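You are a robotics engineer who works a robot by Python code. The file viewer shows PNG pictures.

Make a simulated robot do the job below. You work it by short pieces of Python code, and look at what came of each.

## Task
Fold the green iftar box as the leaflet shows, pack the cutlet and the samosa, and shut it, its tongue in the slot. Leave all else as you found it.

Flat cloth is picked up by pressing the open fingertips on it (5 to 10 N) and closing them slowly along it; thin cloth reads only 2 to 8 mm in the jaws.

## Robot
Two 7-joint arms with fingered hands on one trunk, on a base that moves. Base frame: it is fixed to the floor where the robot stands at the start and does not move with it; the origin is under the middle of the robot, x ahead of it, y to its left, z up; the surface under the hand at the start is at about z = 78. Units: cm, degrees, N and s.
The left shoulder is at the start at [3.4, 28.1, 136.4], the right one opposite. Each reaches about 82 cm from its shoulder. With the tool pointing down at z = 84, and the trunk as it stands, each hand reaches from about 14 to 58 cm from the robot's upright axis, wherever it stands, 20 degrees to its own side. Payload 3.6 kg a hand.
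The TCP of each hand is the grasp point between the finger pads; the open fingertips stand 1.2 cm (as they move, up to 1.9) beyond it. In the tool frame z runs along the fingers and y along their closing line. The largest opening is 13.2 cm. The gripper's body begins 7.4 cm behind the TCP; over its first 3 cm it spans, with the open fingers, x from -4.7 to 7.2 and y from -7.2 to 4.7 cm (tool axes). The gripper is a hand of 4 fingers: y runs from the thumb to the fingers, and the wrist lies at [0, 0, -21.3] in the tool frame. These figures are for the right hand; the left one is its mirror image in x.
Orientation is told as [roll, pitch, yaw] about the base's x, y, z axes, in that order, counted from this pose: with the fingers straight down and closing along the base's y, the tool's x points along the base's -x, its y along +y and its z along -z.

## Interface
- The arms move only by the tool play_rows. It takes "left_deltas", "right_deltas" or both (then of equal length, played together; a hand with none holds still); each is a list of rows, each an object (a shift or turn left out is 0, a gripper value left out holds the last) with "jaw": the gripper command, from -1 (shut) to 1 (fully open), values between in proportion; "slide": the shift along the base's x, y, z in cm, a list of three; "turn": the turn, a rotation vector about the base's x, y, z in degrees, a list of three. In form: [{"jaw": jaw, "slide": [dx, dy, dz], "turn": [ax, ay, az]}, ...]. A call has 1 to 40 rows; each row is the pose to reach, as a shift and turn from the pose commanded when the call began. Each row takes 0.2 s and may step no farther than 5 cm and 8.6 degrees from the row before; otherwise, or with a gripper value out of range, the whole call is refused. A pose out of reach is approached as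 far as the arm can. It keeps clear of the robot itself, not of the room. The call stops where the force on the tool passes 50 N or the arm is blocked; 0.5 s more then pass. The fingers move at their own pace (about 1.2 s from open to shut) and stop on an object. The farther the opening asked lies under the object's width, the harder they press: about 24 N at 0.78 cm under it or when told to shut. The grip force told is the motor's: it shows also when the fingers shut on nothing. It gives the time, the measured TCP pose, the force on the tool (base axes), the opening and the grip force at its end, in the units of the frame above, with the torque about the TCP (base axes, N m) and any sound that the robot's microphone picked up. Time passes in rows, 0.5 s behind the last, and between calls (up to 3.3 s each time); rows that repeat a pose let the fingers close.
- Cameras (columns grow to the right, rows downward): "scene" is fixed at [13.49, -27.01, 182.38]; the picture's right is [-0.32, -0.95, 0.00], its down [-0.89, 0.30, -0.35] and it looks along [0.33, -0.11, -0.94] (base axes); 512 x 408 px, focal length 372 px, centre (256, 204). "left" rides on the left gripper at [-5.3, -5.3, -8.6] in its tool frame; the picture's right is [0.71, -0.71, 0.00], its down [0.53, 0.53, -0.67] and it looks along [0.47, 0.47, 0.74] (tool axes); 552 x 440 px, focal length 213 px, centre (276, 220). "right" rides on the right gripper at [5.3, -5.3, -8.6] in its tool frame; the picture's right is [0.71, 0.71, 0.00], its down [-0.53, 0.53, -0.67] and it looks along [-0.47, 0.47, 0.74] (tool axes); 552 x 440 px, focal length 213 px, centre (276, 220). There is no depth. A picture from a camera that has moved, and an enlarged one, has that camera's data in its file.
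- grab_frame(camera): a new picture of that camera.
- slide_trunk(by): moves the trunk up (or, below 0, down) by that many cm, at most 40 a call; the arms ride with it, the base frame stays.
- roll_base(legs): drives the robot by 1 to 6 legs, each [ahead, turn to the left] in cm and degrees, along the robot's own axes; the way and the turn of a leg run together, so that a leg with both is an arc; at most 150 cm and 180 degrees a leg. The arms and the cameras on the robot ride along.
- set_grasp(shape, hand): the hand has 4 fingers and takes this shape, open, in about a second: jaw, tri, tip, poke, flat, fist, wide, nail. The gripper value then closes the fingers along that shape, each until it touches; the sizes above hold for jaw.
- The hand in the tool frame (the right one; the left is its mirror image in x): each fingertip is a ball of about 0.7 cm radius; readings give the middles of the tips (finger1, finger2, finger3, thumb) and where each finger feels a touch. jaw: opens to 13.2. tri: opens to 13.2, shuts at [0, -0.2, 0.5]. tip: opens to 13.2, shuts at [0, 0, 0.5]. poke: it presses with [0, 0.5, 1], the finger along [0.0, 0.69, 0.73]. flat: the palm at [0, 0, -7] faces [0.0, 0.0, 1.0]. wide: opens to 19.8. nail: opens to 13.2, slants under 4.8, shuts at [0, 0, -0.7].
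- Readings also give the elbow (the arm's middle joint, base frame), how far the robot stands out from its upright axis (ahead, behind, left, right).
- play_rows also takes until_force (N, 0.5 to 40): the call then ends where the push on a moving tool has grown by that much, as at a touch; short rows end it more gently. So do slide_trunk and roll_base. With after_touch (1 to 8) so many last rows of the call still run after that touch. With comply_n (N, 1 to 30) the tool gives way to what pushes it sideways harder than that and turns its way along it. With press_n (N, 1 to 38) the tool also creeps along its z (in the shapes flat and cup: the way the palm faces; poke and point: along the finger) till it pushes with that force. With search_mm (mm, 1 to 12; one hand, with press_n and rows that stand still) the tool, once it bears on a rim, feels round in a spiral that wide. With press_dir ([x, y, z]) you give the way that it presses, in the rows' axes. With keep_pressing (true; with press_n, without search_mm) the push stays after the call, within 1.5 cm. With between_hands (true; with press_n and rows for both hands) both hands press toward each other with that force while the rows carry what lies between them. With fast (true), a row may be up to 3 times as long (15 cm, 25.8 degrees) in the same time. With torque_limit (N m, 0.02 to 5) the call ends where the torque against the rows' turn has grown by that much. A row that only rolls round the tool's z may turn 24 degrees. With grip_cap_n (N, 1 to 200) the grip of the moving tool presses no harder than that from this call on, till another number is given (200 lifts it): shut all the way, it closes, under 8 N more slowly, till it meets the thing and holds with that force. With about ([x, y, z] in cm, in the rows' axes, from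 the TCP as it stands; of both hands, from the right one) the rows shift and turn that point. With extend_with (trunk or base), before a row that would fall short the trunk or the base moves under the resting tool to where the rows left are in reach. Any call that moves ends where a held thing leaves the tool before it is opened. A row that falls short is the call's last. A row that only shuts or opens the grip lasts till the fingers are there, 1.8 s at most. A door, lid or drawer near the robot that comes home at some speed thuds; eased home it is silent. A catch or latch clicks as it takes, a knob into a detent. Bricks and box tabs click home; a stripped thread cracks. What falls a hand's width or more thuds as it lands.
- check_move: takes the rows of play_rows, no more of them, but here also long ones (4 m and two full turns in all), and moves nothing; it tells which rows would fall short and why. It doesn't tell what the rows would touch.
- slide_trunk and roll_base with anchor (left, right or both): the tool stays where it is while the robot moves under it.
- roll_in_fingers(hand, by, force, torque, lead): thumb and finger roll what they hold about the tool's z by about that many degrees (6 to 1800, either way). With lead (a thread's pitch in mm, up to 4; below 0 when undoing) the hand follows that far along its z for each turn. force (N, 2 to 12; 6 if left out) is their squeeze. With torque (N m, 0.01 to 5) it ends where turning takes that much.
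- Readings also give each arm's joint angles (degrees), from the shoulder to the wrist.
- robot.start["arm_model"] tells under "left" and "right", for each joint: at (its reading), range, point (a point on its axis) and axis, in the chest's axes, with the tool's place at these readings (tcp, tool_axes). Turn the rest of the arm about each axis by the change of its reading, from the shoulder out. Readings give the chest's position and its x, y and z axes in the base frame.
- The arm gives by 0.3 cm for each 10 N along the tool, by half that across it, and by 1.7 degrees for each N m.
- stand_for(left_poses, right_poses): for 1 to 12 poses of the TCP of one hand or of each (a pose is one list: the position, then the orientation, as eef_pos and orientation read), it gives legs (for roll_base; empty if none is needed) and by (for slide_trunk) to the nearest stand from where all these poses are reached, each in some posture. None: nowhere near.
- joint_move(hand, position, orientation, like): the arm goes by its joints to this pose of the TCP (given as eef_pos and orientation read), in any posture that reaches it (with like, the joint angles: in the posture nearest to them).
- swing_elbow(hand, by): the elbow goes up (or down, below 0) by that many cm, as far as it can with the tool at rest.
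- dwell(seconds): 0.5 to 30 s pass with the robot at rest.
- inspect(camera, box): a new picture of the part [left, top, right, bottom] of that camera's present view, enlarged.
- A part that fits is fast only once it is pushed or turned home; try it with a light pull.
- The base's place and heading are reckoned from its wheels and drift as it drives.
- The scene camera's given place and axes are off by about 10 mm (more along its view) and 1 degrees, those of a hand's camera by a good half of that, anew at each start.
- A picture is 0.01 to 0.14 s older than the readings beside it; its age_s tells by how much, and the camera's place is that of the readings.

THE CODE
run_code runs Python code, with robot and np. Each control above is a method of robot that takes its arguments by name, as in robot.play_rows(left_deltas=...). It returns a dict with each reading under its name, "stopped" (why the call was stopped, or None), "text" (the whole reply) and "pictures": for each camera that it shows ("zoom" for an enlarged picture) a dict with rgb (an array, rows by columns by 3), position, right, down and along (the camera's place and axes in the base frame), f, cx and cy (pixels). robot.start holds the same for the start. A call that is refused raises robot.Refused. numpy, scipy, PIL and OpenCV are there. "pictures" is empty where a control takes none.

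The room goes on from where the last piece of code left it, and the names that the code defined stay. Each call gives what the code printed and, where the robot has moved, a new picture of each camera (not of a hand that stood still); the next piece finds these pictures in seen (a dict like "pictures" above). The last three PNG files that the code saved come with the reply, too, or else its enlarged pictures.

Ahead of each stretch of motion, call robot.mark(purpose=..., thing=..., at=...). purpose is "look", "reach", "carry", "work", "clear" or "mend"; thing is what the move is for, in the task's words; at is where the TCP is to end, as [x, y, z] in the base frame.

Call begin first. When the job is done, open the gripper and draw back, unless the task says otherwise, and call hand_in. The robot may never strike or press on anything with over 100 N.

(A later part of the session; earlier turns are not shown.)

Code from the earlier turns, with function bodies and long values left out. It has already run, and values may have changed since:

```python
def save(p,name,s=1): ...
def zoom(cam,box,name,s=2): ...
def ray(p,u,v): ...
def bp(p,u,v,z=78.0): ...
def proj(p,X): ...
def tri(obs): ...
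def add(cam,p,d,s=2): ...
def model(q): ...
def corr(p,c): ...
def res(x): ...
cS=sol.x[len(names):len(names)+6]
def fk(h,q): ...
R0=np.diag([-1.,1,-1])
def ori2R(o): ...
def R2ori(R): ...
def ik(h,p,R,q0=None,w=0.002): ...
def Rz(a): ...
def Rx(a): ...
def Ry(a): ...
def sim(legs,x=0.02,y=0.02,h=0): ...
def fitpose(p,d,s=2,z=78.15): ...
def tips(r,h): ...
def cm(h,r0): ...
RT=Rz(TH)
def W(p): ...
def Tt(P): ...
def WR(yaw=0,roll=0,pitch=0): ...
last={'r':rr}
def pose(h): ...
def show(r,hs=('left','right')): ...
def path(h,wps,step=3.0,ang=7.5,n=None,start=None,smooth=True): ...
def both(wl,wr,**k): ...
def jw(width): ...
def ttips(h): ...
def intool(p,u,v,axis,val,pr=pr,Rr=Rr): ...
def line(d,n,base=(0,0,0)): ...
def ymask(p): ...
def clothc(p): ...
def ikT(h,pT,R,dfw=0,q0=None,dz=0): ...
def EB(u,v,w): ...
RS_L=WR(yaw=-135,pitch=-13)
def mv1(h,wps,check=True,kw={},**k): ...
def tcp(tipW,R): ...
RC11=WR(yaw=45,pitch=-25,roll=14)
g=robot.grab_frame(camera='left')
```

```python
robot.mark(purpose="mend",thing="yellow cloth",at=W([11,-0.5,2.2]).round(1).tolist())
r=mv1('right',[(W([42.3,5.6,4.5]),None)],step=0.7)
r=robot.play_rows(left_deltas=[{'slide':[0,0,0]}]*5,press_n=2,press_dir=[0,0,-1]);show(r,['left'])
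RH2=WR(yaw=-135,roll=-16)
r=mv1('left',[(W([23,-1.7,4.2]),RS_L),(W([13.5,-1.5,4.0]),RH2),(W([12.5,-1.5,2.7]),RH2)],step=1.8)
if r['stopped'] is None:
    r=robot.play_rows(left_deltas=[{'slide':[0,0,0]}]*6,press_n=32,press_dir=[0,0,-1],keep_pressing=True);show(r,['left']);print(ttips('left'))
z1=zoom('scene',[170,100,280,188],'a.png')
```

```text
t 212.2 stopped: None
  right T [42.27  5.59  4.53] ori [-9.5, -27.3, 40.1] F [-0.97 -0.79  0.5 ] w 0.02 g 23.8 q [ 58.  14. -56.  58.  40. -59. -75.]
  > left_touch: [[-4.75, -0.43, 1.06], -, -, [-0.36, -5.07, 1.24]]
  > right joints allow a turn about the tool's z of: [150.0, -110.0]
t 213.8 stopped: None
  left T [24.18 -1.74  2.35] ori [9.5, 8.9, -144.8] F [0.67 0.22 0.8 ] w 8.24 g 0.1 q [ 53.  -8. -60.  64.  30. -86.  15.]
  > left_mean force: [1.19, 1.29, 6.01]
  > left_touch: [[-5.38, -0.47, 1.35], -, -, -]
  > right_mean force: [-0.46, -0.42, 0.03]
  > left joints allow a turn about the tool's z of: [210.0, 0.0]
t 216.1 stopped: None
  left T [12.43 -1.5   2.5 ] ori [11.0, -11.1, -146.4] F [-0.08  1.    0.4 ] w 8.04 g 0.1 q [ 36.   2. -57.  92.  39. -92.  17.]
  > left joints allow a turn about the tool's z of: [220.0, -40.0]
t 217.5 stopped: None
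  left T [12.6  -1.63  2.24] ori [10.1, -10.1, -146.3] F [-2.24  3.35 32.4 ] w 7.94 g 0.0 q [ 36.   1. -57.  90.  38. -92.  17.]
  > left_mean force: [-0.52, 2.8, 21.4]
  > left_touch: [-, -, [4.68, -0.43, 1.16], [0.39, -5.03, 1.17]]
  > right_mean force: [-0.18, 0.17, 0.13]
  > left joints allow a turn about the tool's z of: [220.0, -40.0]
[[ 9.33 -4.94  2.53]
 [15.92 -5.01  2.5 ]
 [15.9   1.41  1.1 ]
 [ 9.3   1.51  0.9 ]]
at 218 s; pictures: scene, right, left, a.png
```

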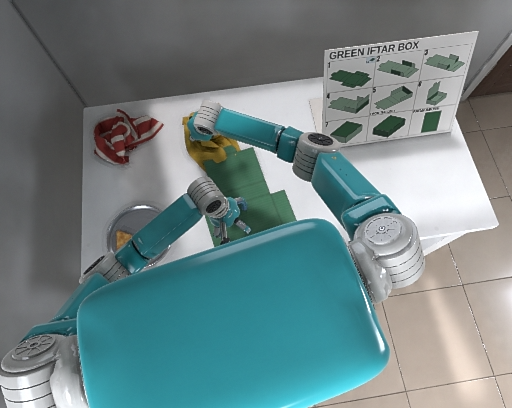

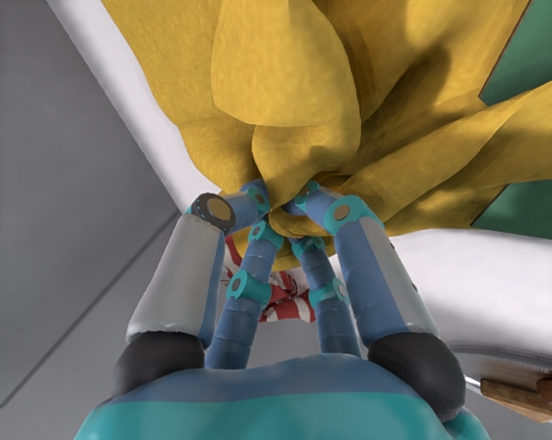

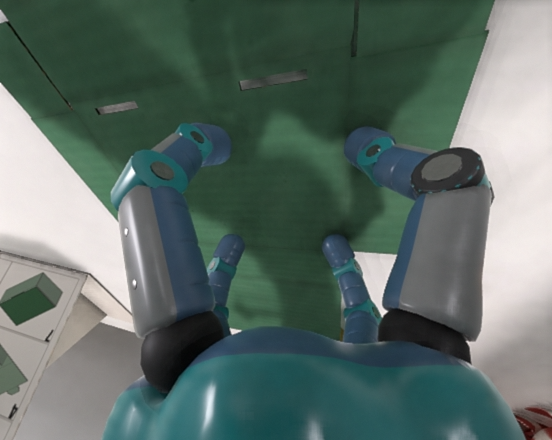

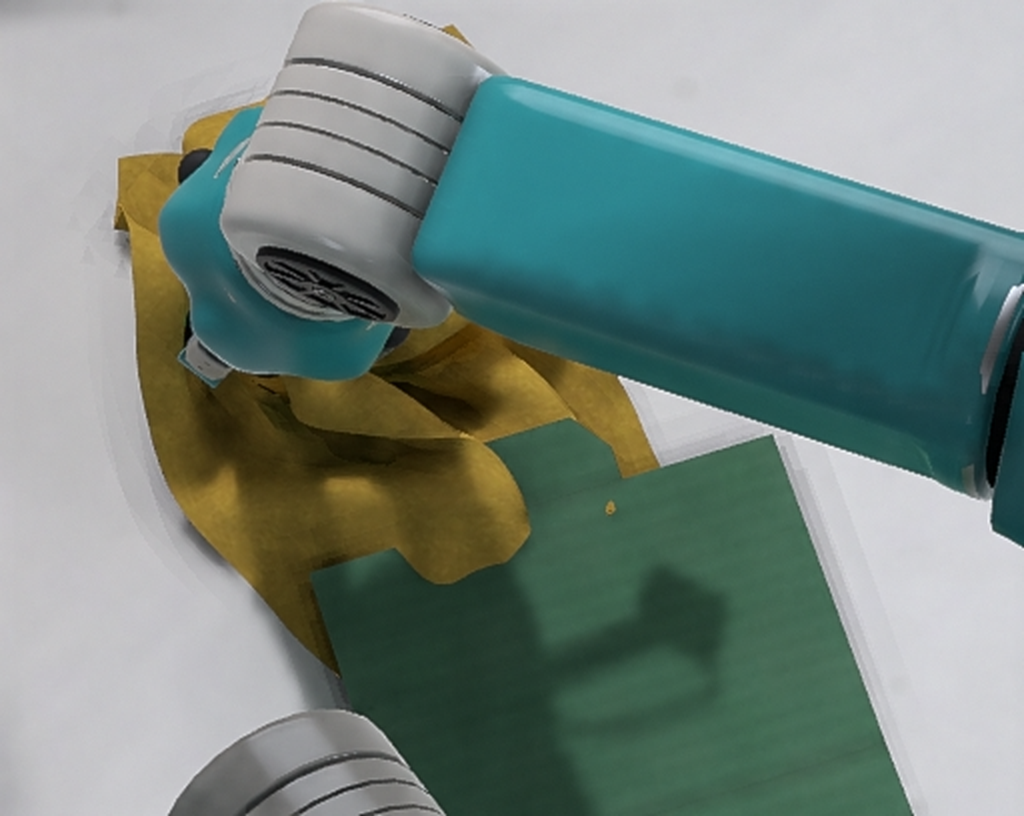

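```python
zs=corr(z1,cS)
A=Tt(bp(zs,312/2,572/2,79.0));B=Tt(bp(zs,772/2,434/2,79.0));E0=(A+B)/2*[1,1,0];hd=np.degrees(np.arctan2(-(A-B)[0],(A-B)[1]));RB=Rz(hd);print(A,B,E0,hd)
for uv in [(528,530),(445,582),(475,520),(610,507)]: print(uv,(Tt(bp(zs,uv[0]/2,uv[1]/2,79.2))-E0)@RB)
robot.mark(purpose="mend",thing="yellow cloth",at=EB(-0.7,2.6,2).round(1).tolist())
r=robot.play_rows(right_deltas=[{'slide':[0,0,0],'jaw':jw(4.8)}]*2);show(r,['right'])
RC12=WR(yaw=45+hd,pitch=-4,roll=3)
r=mv1('right',[(W([41,5,8.5]),WR(yaw=48,pitch=-18,roll=10),jw(4.8)),(EB(-0.3,2.7,7),RC12,jw(4.8)),(EB(-0.7,2.7,3.6),RC12,jw(4.8))],step=1.5,ang=5)
print(ttips('right'))
z1=zoom('scene',[170,100,280,188],'a.png')
```

```text
[33.64  5.62  1.  ] [ 36.47 -10.44   1.  ] [35.05 -2.41  0.  ] 10.010749118079941
(528, 530) [-0.94  0.84  1.2 ]
(445, 582) [-1.92  4.05  1.2 ]
(475, 520) [0.   2.41 1.2 ]
(610, 507) [-1.   -2.04  1.2 ]
t 219.0 stopped: None
  right T [42.32  5.71  4.61] ori [-9.5, -27.3, 40.0] F [-0.38 -0.17  0.1 ] w 4.92 g 0.0 q [ 58.  14. -56.  57.  40. -59. -75.]
  > left_mean force: [-1.64, 5.01, 33.26]
  > left_touch: [-, -, [4.68, -0.42, 1.22], [0.42, -5.01, 1.27]]
  > right_mean force: [0.06, -0.16, -0.13]
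  > right joints allow a turn about the tool's z of: [200.0, -110.0]
t 221.6 stopped: None
  right T [33.72  0.08  3.29] ori [-1.3, -4.6, 45.0] F [-0.04  0.2   0.2 ] w 4.92 g 0.0 q [ 56.  19. -56.  66.  54. -83. -84.]
  > left_touch: [-, -, [4.68, -0.35, 1.3], [0.36, -5.04, 1.18]]
  > right joints allow a turn about the tool's z of: [270.0, -90.0]
[[31.93 -2.42  2.59]
 [31.24  1.91  2.72]
 [35.47  2.58  3.05]
 [36.33 -1.64  2.84]]
at 222 s; pictures: scene, right, a.png
```

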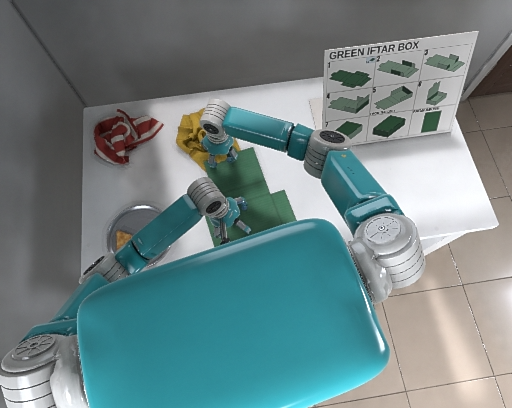

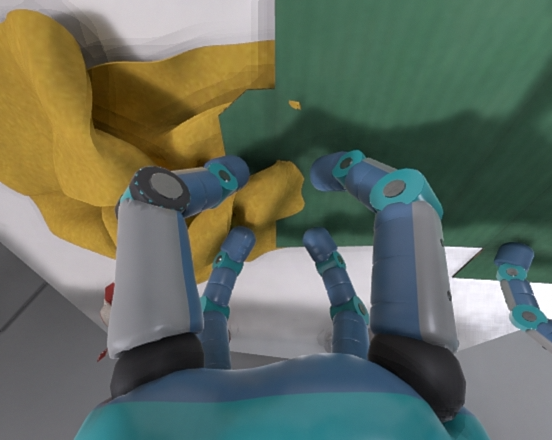

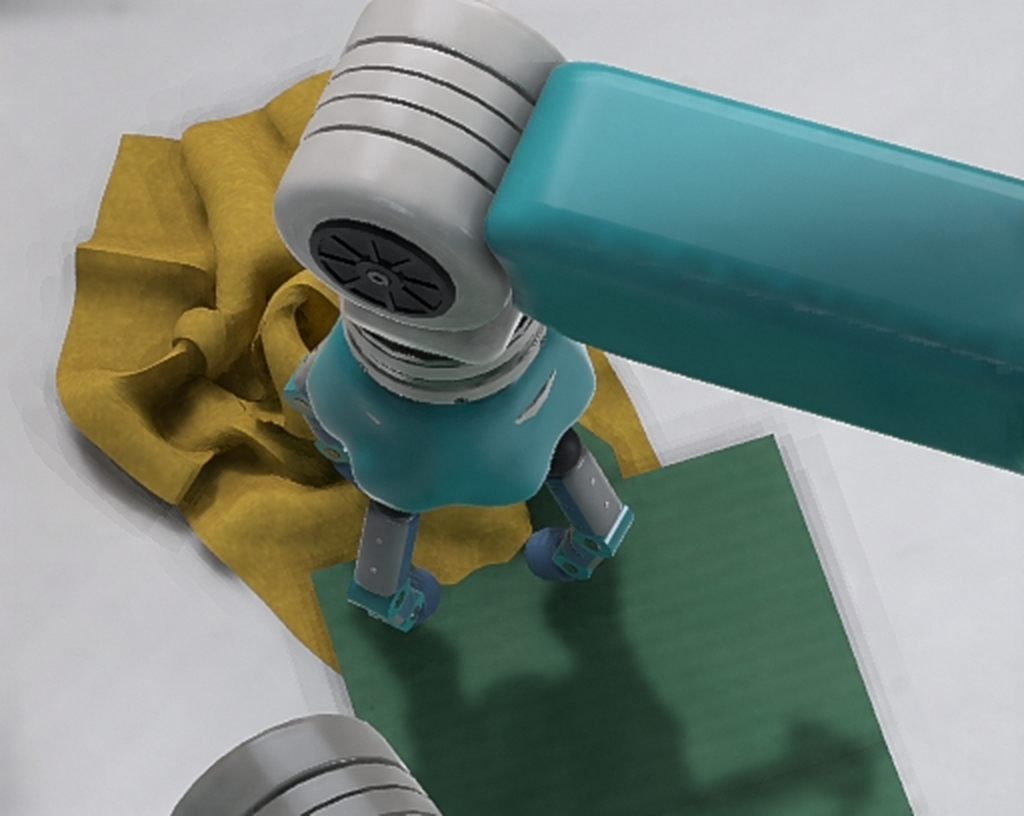

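```python
r=robot.play_rows(right_deltas=line([0,0,-1.5],5),until_force=2.5);show(r,['right'])
r=robot.play_rows(right_deltas=[{'slide':[0,0,0]}]*2+[{'slide':[0,0,0],'jaw':-1}]*6,press_n=3,press_dir=[0,0,-1]);show(r,['right']);print(ttips('right'))
robot.mark(purpose="mend",thing="yellow cloth",at=EB(6,6.5,3.5).round(1).tolist())
RC13=WR(yaw=45+hd,pitch=-12,roll=8)
r=mv1('right',[(EB(-1.3,3.3,2.8),None),(EB(-1.5,6.3,2.8),None),(EB(1.5,6.8,3.2),RC13),(EB(6,6.3,3.5),RC13)],step=0.5,ang=3,kw=dict(until_force=4))
z1=zoom('scene',[170,100,280,188],'a.png')
```

```text
t 223.4 stopped: stopped in row 5 (right hand): the force on the tool changed by as much as was asked; the commanded pose now lies on the row's line, as far along as the tool got
  right T [33.92  0.04  2.21] ori [-1.3, -4.5, 45.0] F [-0.67 -0.22  3.1 ] w 4.94 g 0.1 q [ 56.  18. -57.  64.  54. -81. -84.]
  > left_touch: [-, -, [4.82, -0.47, 1.15], [0.37, -5.0, 1.29]]
  > right_touch: [[2.97, -0.36, 1.36], -, -, [0.38, -3.27, 1.17]]
  > right joints allow a turn about the tool's z of: [270.0, -90.0]
  > stopped in row 5 (right hand): the force on the tool changed by as much as was asked; the commanded pose now lies on the row's line, as far along as the tool got
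t 225.5 stopped: None
  right T [34.    0.02  2.14] ori [-1.6, -4.6, 45.0] F [ 2.96 -1.19  3.2 ] w 0.66 g 0.0 q [ 56.  18. -57.  64.  54. -81. -84.]
  > left_mean force: [-1.84, 3.18, 30.73]
  > left_touch: [-, -, [4.84, -0.37, 1.25], [0.44, -5.02, 1.2]]
  > right_mean force: [0.12, -0.9, 2.89]
  > right_touch: [-, -, -, [0.46, -1.14, 1.39]]
  > right joints allow a turn about the tool's z of: [270.0, -90.0]
[[33.37 -0.8   1.46]
 [32.82  0.82  1.57]
 [34.91  1.2   1.59]
 [34.87 -0.61  1.5 ]]
t 227.2 stopped: stopped in row 3 (right hand): the force on the tool changed by as much as was asked; the commanded pose now lies on the row's line, as far along as the tool got
  right T [33.75  0.02  2.51] ori [-1.4, -4.5, 45.2] F [ 2.57 -1.26  2.4 ] w 0.0 g 23.9 q [ 56.  18. -57.  65.  54. -82. -84.]
  > left_touch: [-, -, [4.87, -0.49, 1.22], [0.35, -5.0, 1.16]]
  > right joints allow a turn about the tool's z of: [270.0, -90.0]
  > stopped in row 3 (right hand): the force on the tool changed by as much as was asked; the commanded pose now lies on the row's line, as far along as the tool got
at 227 s; pictures: scene, right, a.png
```

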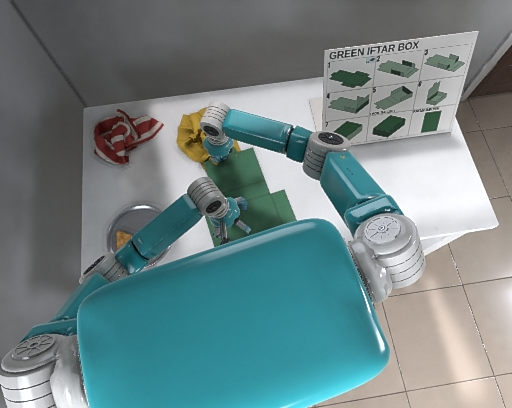

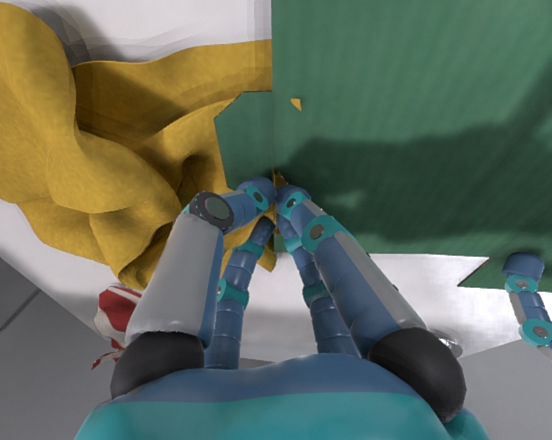

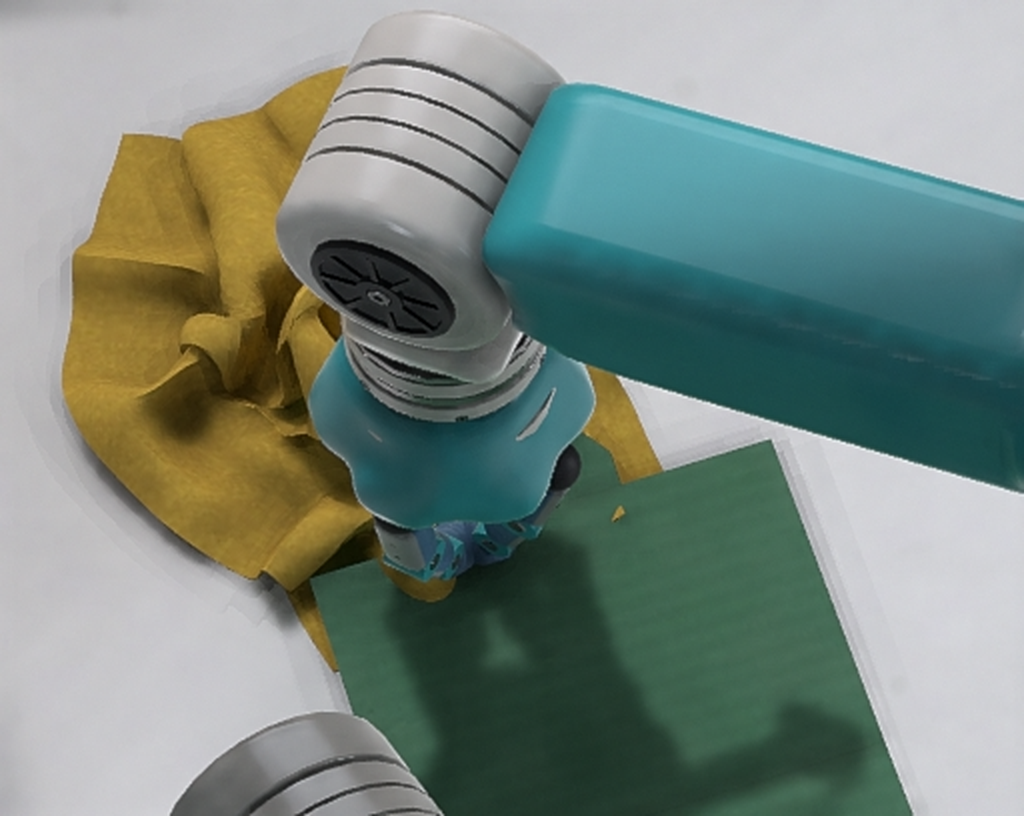

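```python
r=mv1('right',[(EB(-0.6,2.9,3.5),None)],step=0.5);print(ttips('right'))
r=mv1('right',[(EB(-1.0,6.3,3.5),None),(EB(1.5,6.8,3.5),RC13),(EB(6,6.3,3.6),RC13)],step=0.5,ang=3,kw=dict(until_force=4.5));print(ttips('right'))
z1=zoom('scene',[170,100,280,188],'a.png')
```

```text
t 228.4 stopped: None
  right T [33.8   0.34  3.28] ori [-1.3, -4.3, 45.2] F [-1.78 -3.07 -0.1 ] w 0.0 g 23.6 q [ 56.  18. -56.  66.  54. -83. -84.]
  > left_touch: [-, -, [4.79, -0.4, 1.25], [0.4, -5.01, 1.2]]
  > right joints allow a turn about the tool's z of: [270.0, -90.0]
[[33.66  0.1   2.3 ]
 [33.41  0.72  2.57]
 [34.53  1.31  2.66]
 [34.91 -0.34  2.65]]
t 229.6 stopped: stopped in row 3 (right hand): the force on the tool changed by as much as was asked; the commanded pose now lies on the row's line, as far along as the tool got
  right T [33.77  0.89  3.44] ori [-1.6, -4.5, 45.5] F [ 2.06 -1.25  0.7 ] w 0.0 g 24.1 q [ 57.  18. -57.  65.  54. -82. -84.]
  > left_touch: [-, -, [4.86, -0.33, 1.34], [0.36, -4.79, 1.21]]
  > right joints allow a turn about the tool's z of: [260.0, -90.0]
  > stopped in row 3 (right hand): the force on the tool changed by as much as was asked; the commanded pose now lies on the row's line, as far along as the tool got
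[[33.64  0.64  2.46]
 [33.38  1.26  2.73]
 [34.5   1.85  2.82]
 [34.89  0.21  2.82]]
at 230 s; pictures: scene, right, a.png
```

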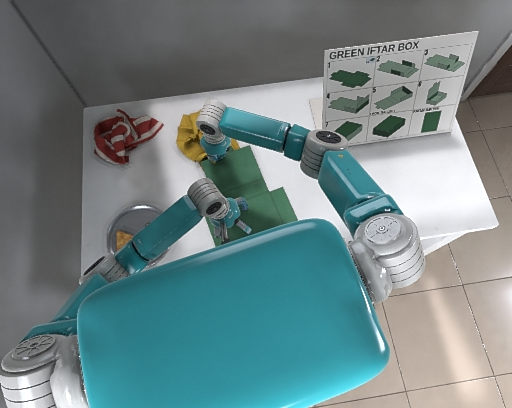

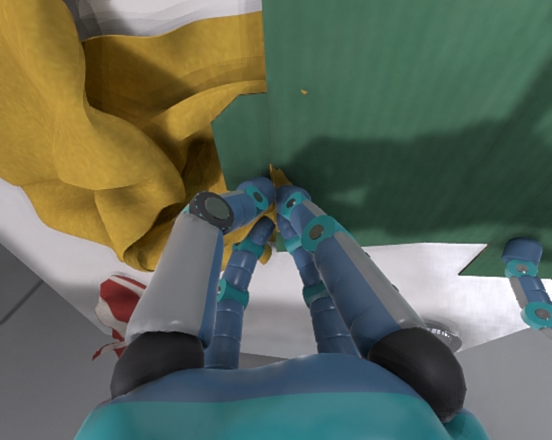

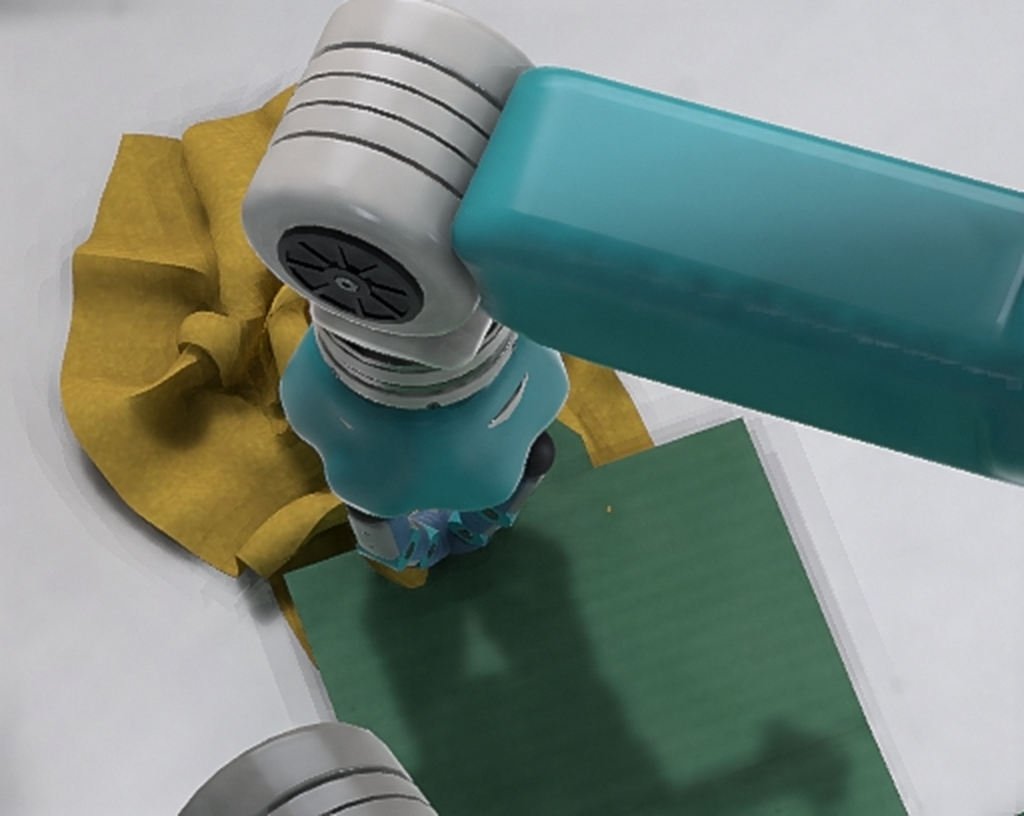

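```python
zs=corr(z1,cS)
A=Tt(bp(zs,285/2,573/2,79.5));B=Tt(bp(zs,743/2,418/2,79.5));E0=(A+B)/2*[1,1,0];hd=np.degrees(np.arctan2(-(A-B)[0],(A-B)[1]));RB=Rz(hd);print(E0,hd)
Rp=seen['right']
for uv in [(267,92),(262,11)]:
    print([((Tt(bp(Rp,*uv,78+w))-E0)@RB).round(2) for w in (1,1.5,2)])
robot.mark(purpose="mend",thing="yellow cloth",at=EB(1,7,2.5).round(1).tolist())
r=robot.play_rows(right_deltas=[{'slide':[0,0,0],'jaw':jw(5)}]*2);show(r,['right'])
RC14=RT@RB@Ry(-10)@Rx(14)@Rz(45)@R0
f1=np.array([3.2,0,0.5])
r=mv1('right',[(EB(0.3,2.2,5.0),WR(yaw=45+hd,pitch=-7,roll=8)),(EB(-1.3,-0.6,3.3)-RC14@f1,RC14),(EB(-1.3,-0.6,2.2)-RC14@f1,RC14)],step=1.0,ang=4)
print((ttips('right')-E0)@RB)
z1=zoom('scene',[170,100,280,188],'a.png')
```

```text
[35.21 -1.52  0.  ] 12.294175124583221
[array([-0.44, -2.69,  1.  ]), array([-0.5 , -2.81,  1.5 ]), array([-0.56, -2.92,  2.  ])]
[array([-0.4 , -5.28,  1.  ]), array([-0.46, -5.27,  1.5 ]), array([-0.52, -5.26,  2.  ])]
t 231.1 stopped: None
  right T [33.68  0.77  3.54] ori [-1.7, -4.4, 45.3] F [-0.69 -0.13 -0.2 ] w 5.0 g 0.0 q [ 57.  18. -57.  65.  54. -83. -84.]
  > left_mean force: [-2.83, 1.82, 30.54]
  > left_touch: [-, -, [4.92, -0.44, 1.24], [0.4, -4.88, 1.18]]
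  > right_mean force: [0.64, -0.11, 0.07]
  > right joints allow a turn about the tool's z of: [260.0, -90.0]
t 232.5 stopped: None
  right T [35.62  0.28  3.58] ori [3.1, -17.3, 47.1] F [-0.77 -0.24 -1.  ] w 5.0 g 0.1 q [ 51.  24. -52.  71.  57. -71. -91.]
  > left_touch: [-, -, [4.92, -0.35, 1.23], [0.36, -4.91, 1.21]]
  > right joints allow a turn about the tool's z of: [270.0, -90.0]
[[-1.3  -0.37  2.12]
 [-1.49  4.06  3.3 ]
 [ 3.06  4.06  4.1 ]
 [ 3.21 -0.43  2.92]]
at 233 s; pictures: scene, right, a.png
```

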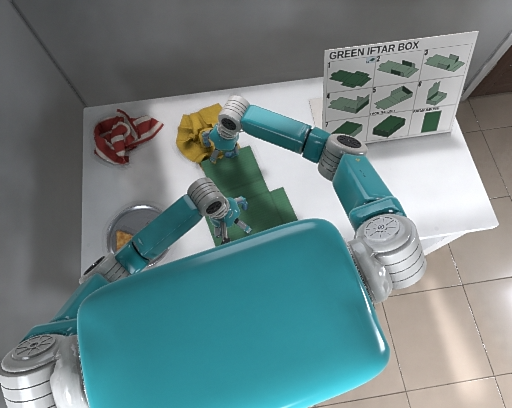

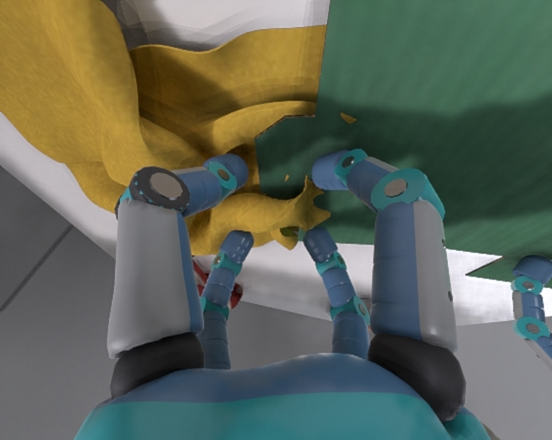

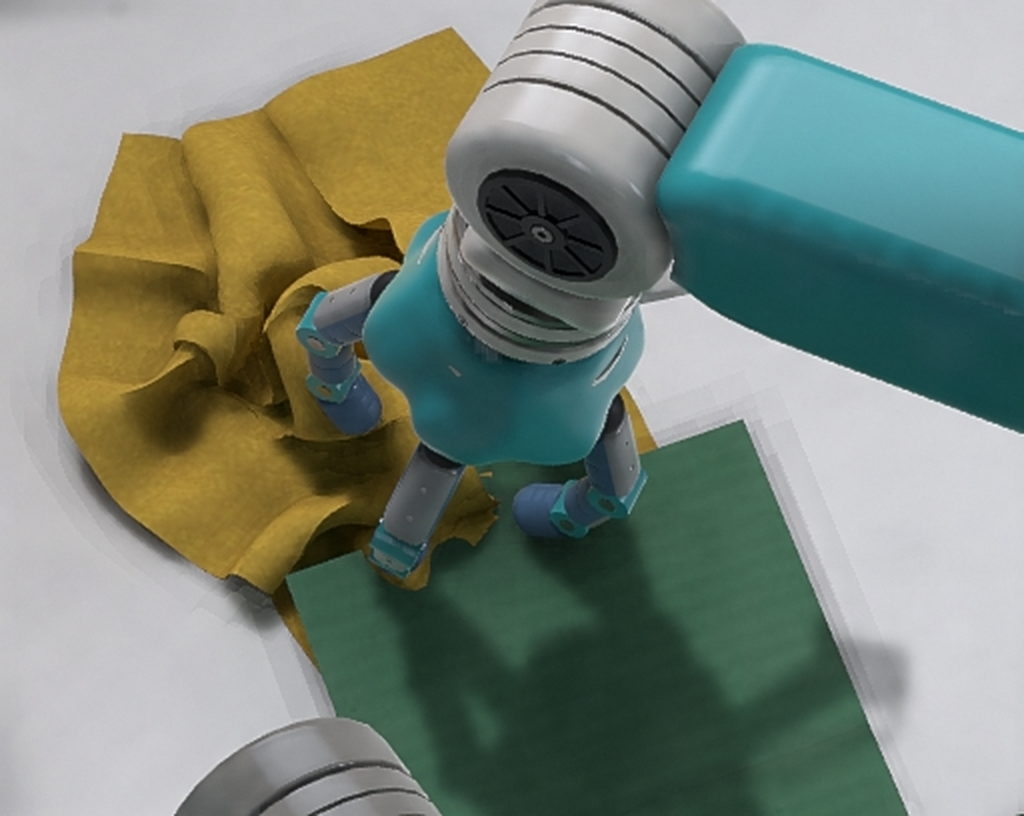

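```python
r=robot.grab_frame(camera='scene'); ps=r['pictures']['scene']
r=robot.grab_frame(camera='right'); pr=r['pictures']['right']
r=robot.grab_frame(camera='left'); pl=r['pictures']['left']
from PIL import Image
for n,p in (('s',ps),('r',pr),('l',pl)):
    im=Image.fromarray(p['rgb']); im=im.resize((im.width*2,im.height*2),Image.LANCZOS); im.save(f'/tmp/{n}.png')
print(r['text'])
import inspect as _i
```

```text
taken
at 233 s; pictures: s.png, r.png, l.png
```

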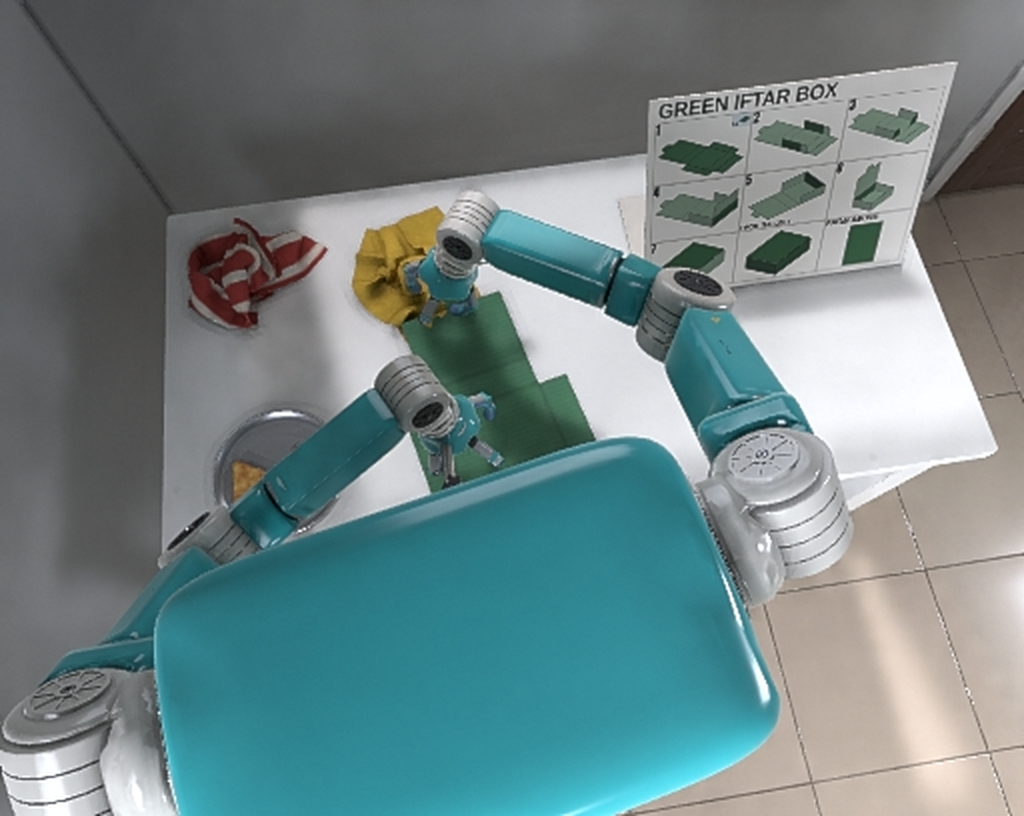

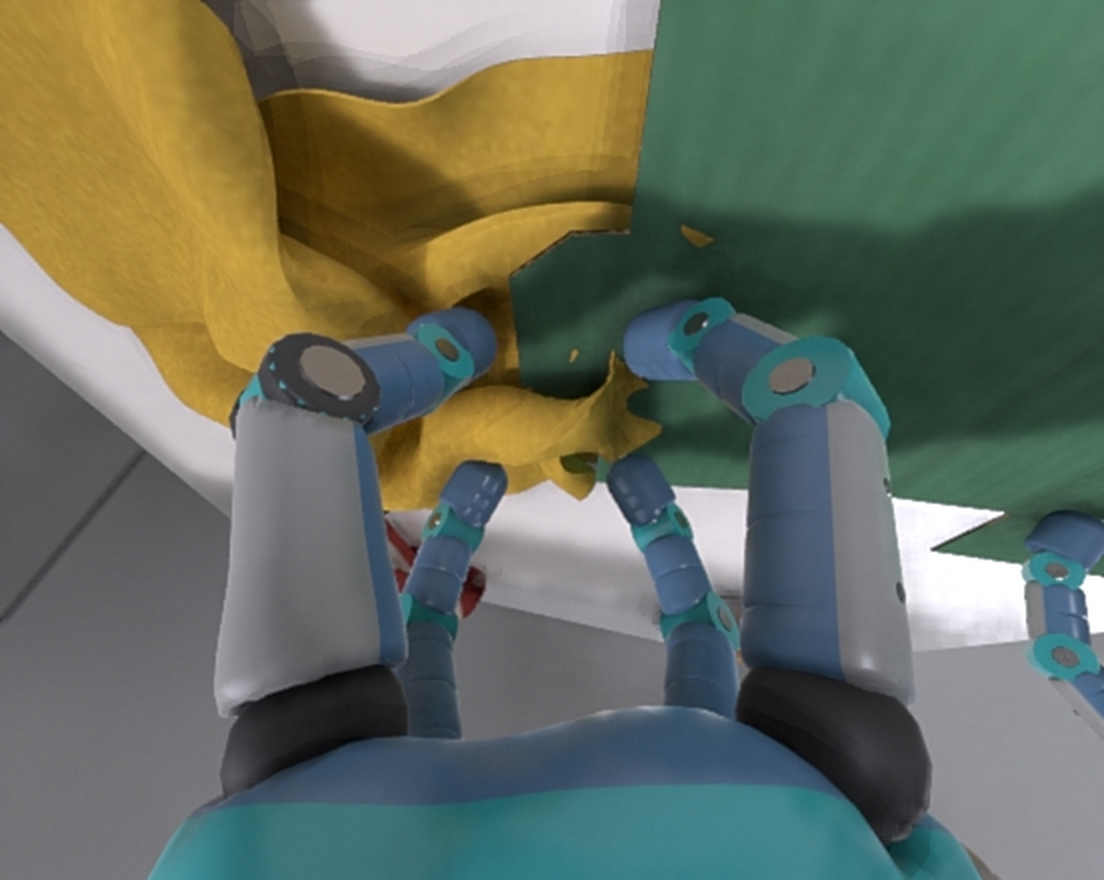

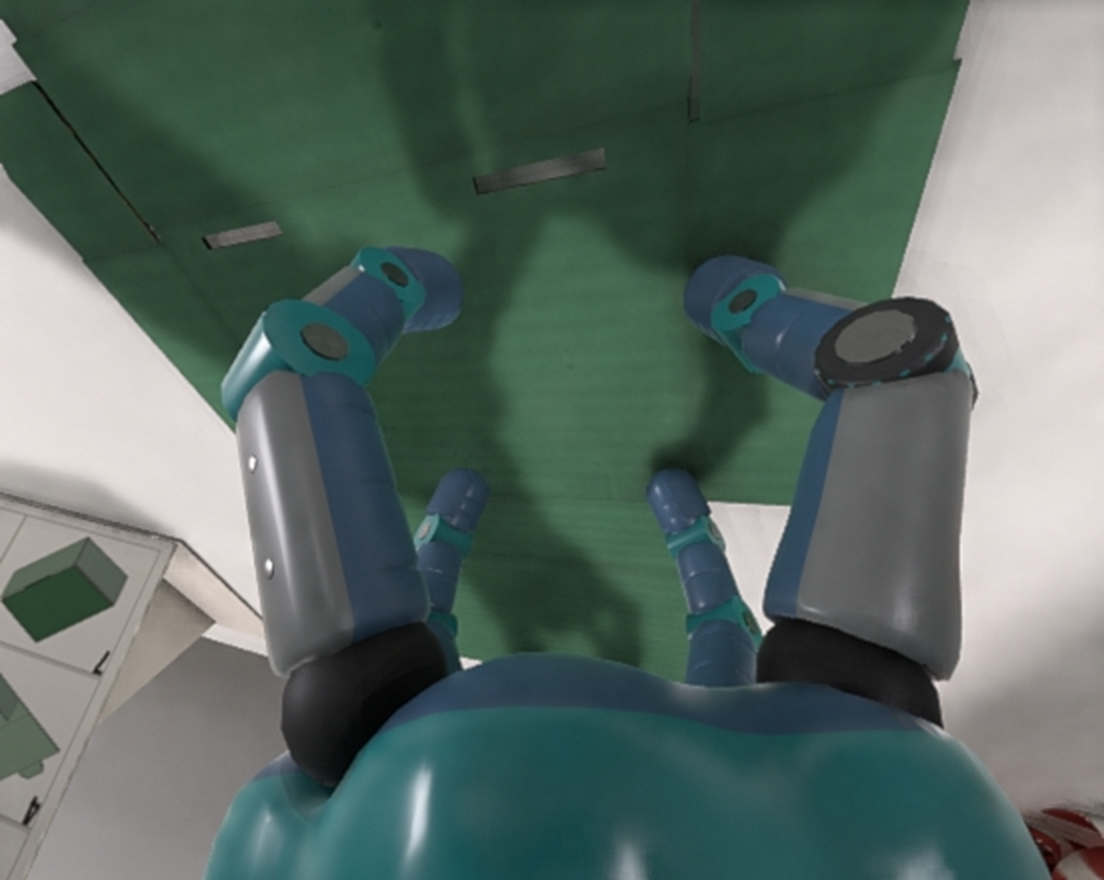

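```python
pz=zoom('right',[225,95,385,265],'/tmp/z1.png')
pz2=zoom('scene',[165,85,275,180],'/tmp/z2.png')
print(ttips('right'))
def EBi(P):
    t=Tt(P); d=(t-E0); x=RB.T@d; x[2]=t[2]; return x
print([EBi(p).round(2) for p in tips(last['r'],'right')])
print(EBi(pz['position']))
```

```text
[[34.01 -2.16  2.12]
 [32.89  2.13  3.3 ]
 [37.34  3.1   4.1 ]
 [38.44 -1.26  2.92]]
[array([-1.3 , -0.37,  2.12]), array([-1.49,  4.06,  3.3 ]), array([3.06, 4.06, 4.1 ]), array([ 3.21, -0.43,  2.92])]
[-0.28 -7.84 10.  ]
at 233 s; pictures: z1.png, z2.png
```

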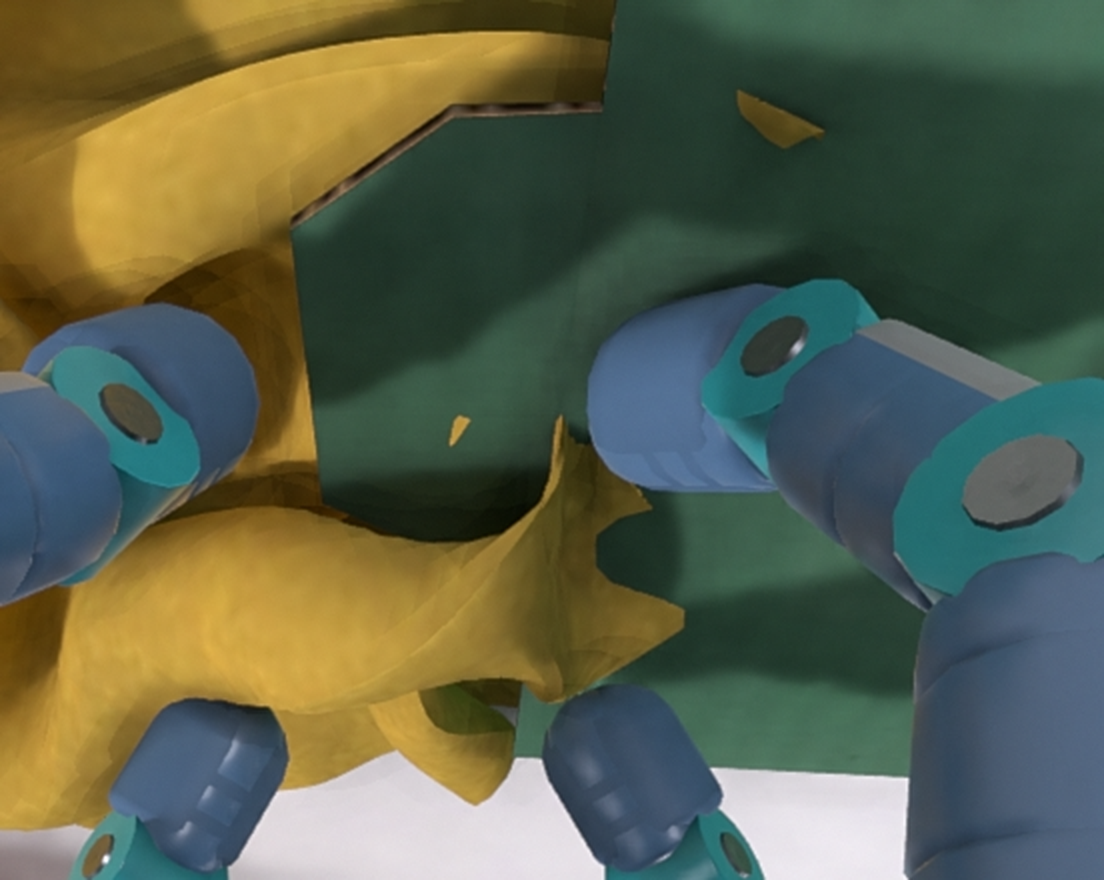

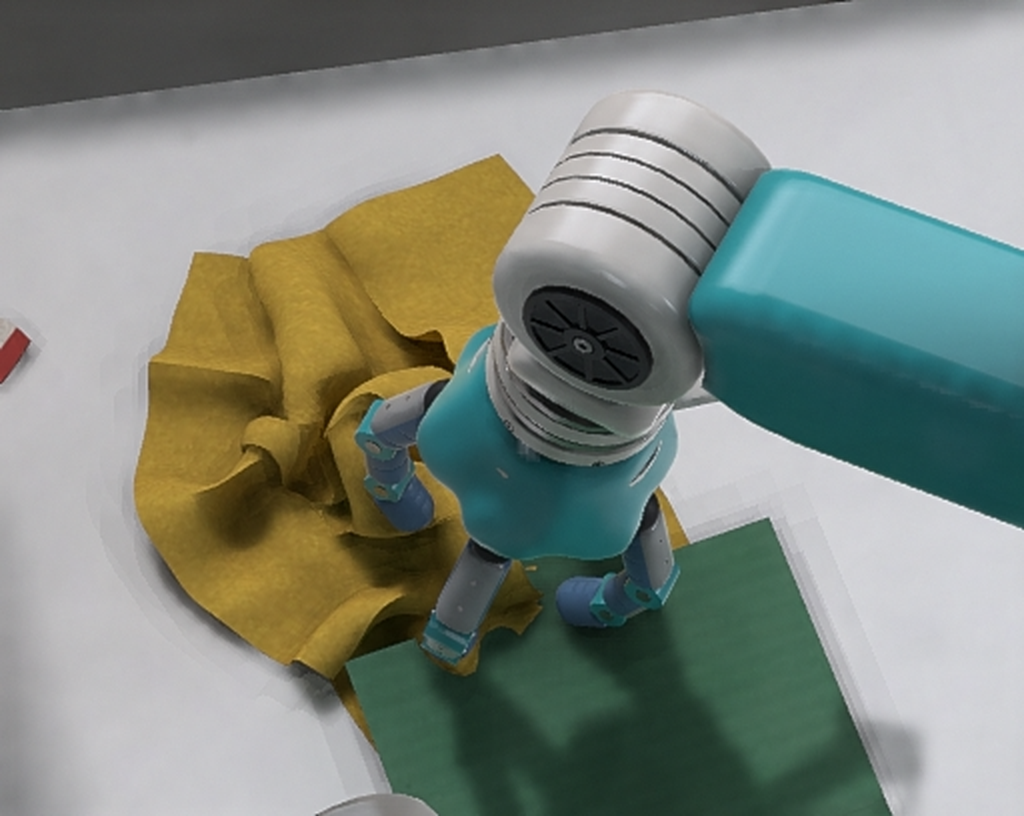

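```python
robot.mark(purpose='mend',thing='yellow cloth caught on the tongue',at=[float(x) for x in pose('right')[0]+RT@RB@[0.5,6,-0.8]])
rows=[{'slide':[float(x) for x in RT@RB@[0.1*(i+1),0,-0.4*(i+1)]]} for i in range(4)]
r=robot.play_rows(right_deltas=rows,until_force=1.5); show(r,['right'])
print([EBi(p).round(2) for p in tips(last['r'],'right')])
rows=[{'slide':[float(x) for x in RT@RB@[0,0.45*(i+1),0]]} for i in range(9)]
r=robot.play_rows(right_deltas=rows,press_n=2,press_dir=[0,0,-1]); show(r)
print([EBi(p).round(2) for p in tips(last['r'],'right')])
pz=zoom('right',[205,75,405,285],'/tmp/z1.png')
pz2=zoom('scene',[165,85,275,180],'/tmp/z2.png')
```

```text
t 233.9 stopped: stopped in row 4 (right hand): the force on the tool changed by as much as was asked; the commanded pose now lies on the row's line, as far along as the tool got
  right T [35.85  0.15  2.75] ori [3.1, -17.3, 47.2] F [-0.96  0.23  0.4 ] w 5.02 g 0.0 q [ 51.  23. -52.  69.  57. -70. -92.]
  > left_touch: [-, -, [4.91, -0.49, 1.27], [0.44, -4.96, 1.18]]
  > right_touch: [[3.02, -0.38, 1.16], -, -, -]
  > right joints allow a turn about the tool's z of: [270.0, -80.0]
  > stopped in row 4 (right hand): the force on the tool changed by as much as was asked; the commanded pose now lies on the row's line, as far along as the tool got
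[array([-1.01, -0.45,  1.34]), array([-1.29,  3.88,  2.47]), array([3.26, 3.89, 3.27]), array([ 3.42, -0.61,  2.09])]
t 236.3 stopped: None
  left T [12.57 -1.62  2.33] ori [10.5, -9.7, -145.7] F [-0.64  0.19 31.5 ] w 8.31 g 0.1 q [ 36.   1. -57.  91.  38. -92.  18.]
  right T [34.86  4.05  2.95] ori [2.9, -17.0, 47.2] F [-0.7  -2.87  4.1 ] w 5.02 g 0.1 q [ 53.  18. -53.  65.  55. -70. -90.]
  > left_touch: [-, -, [4.91, -0.45, 1.2], [0.38, -4.86, 1.23]]
  > right joints allow a turn about the tool's z of: [240.0, -90.0]
[array([-1.32,  3.46,  1.54]), array([-1.43,  7.91,  2.66]), array([3.12, 7.91, 3.45]), array([3.27, 3.41, 2.3 ])]
at 236 s; pictures: scene, right, z1.png, z2.png
```

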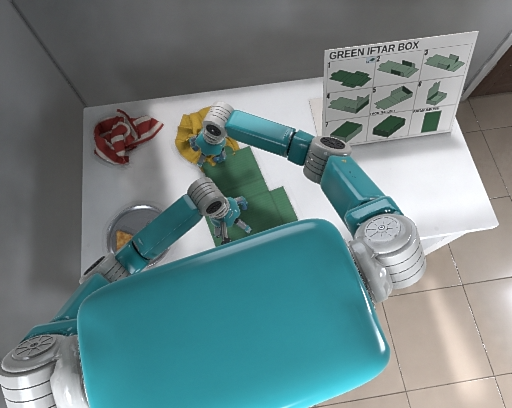

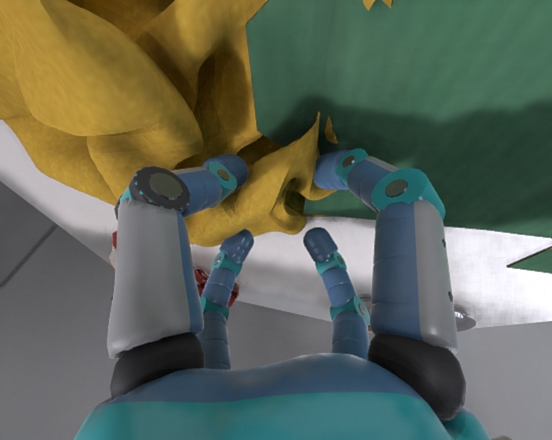

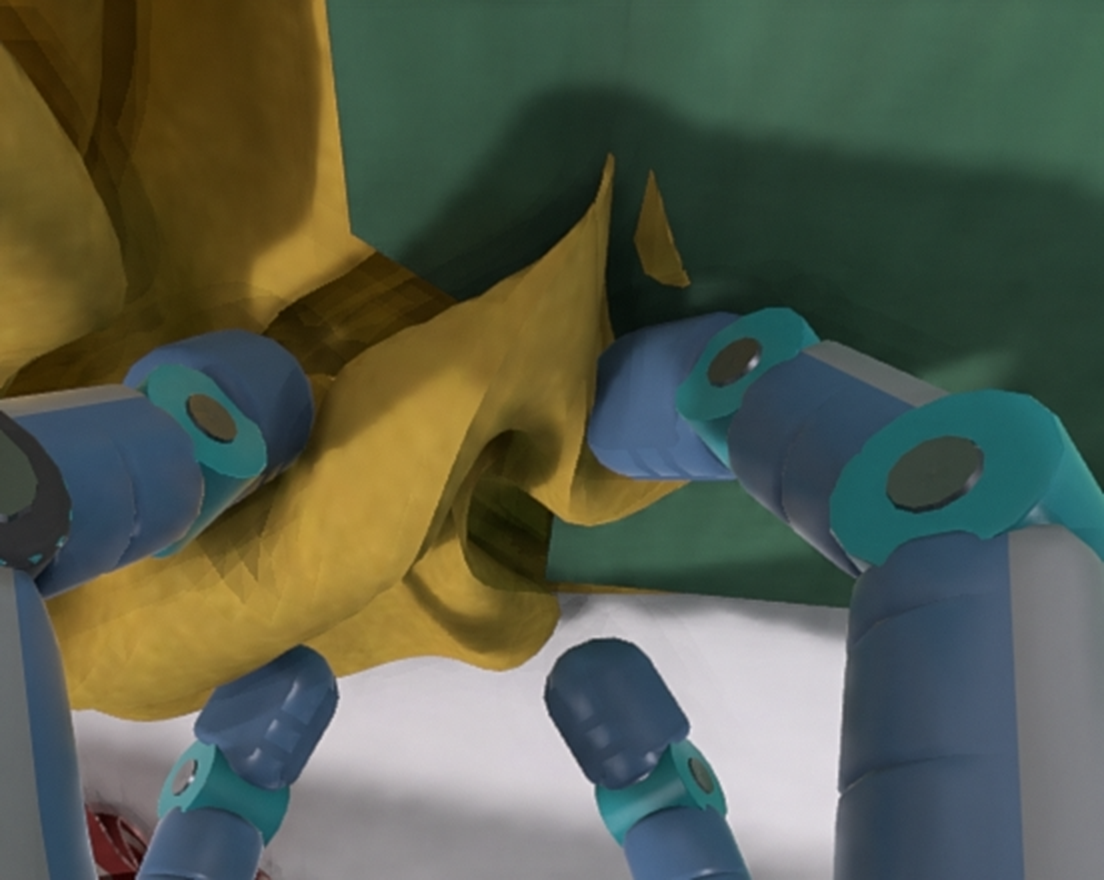

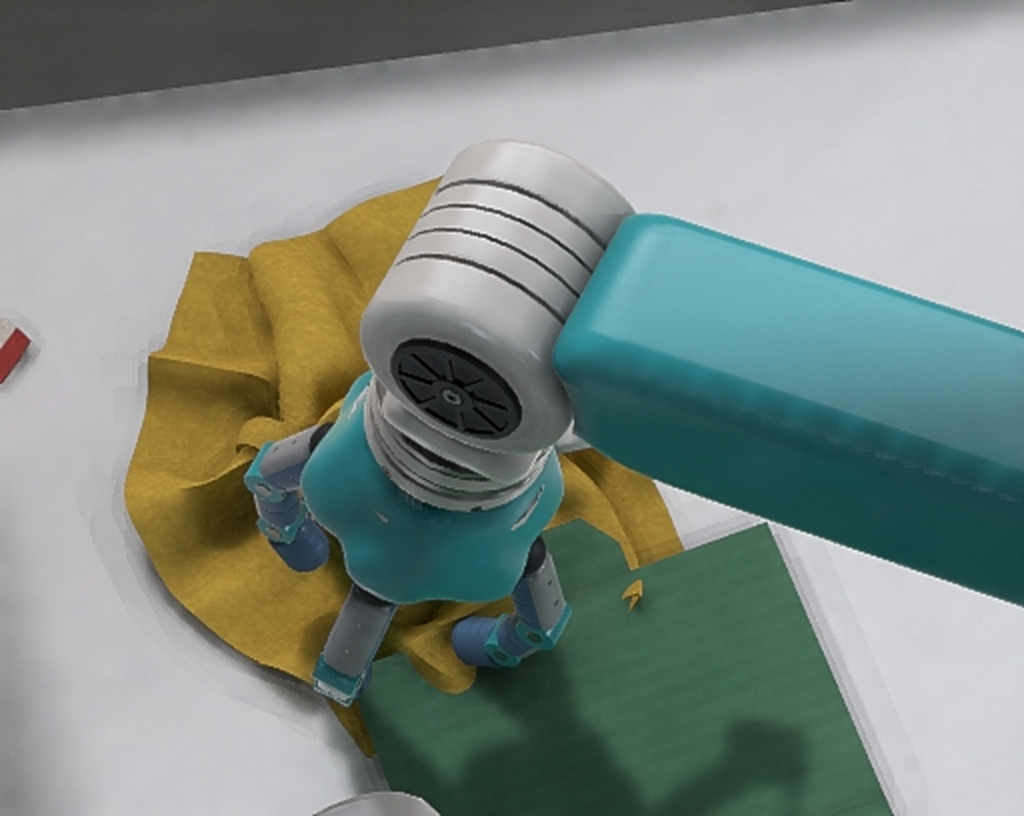

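```python
for n,(u,v) in dict(thin=(611,155),tipL=(352,235),edge=(328,0),cham=(460,303),bit=(651,172),bit2=(688,285),lidedge=(551,515),lidcorner=(548,590)).items():
    print(n,[EBi(bp(pz,u/2,v/2,78+z)).round(2) for z in (0.6,)])
pz=zoom('right',[280,85,372,177],'/tmp/z1.png')
pz3=zoom('right',[225,0,425,120],'/tmp/z3.png')
```

```text
thin [array([-0.55,  0.99,  0.6 ])]
tipL [array([2.16, 2.14, 0.6 ])]
edge [array([ 2.19, -0.2 ,  0.6 ])]
cham [array([0.92, 2.9 , 0.6 ])]
bit [array([-0.97,  1.12,  0.6 ])]
bit2 [array([-1.61,  2.35,  0.6 ])]
lidedge [array([-0.53,  6.49,  0.6 ])]
lidcorner [array([-0.68,  8.41,  0.6 ])]
at 236 s; pictures: z1.png, z3.png
```

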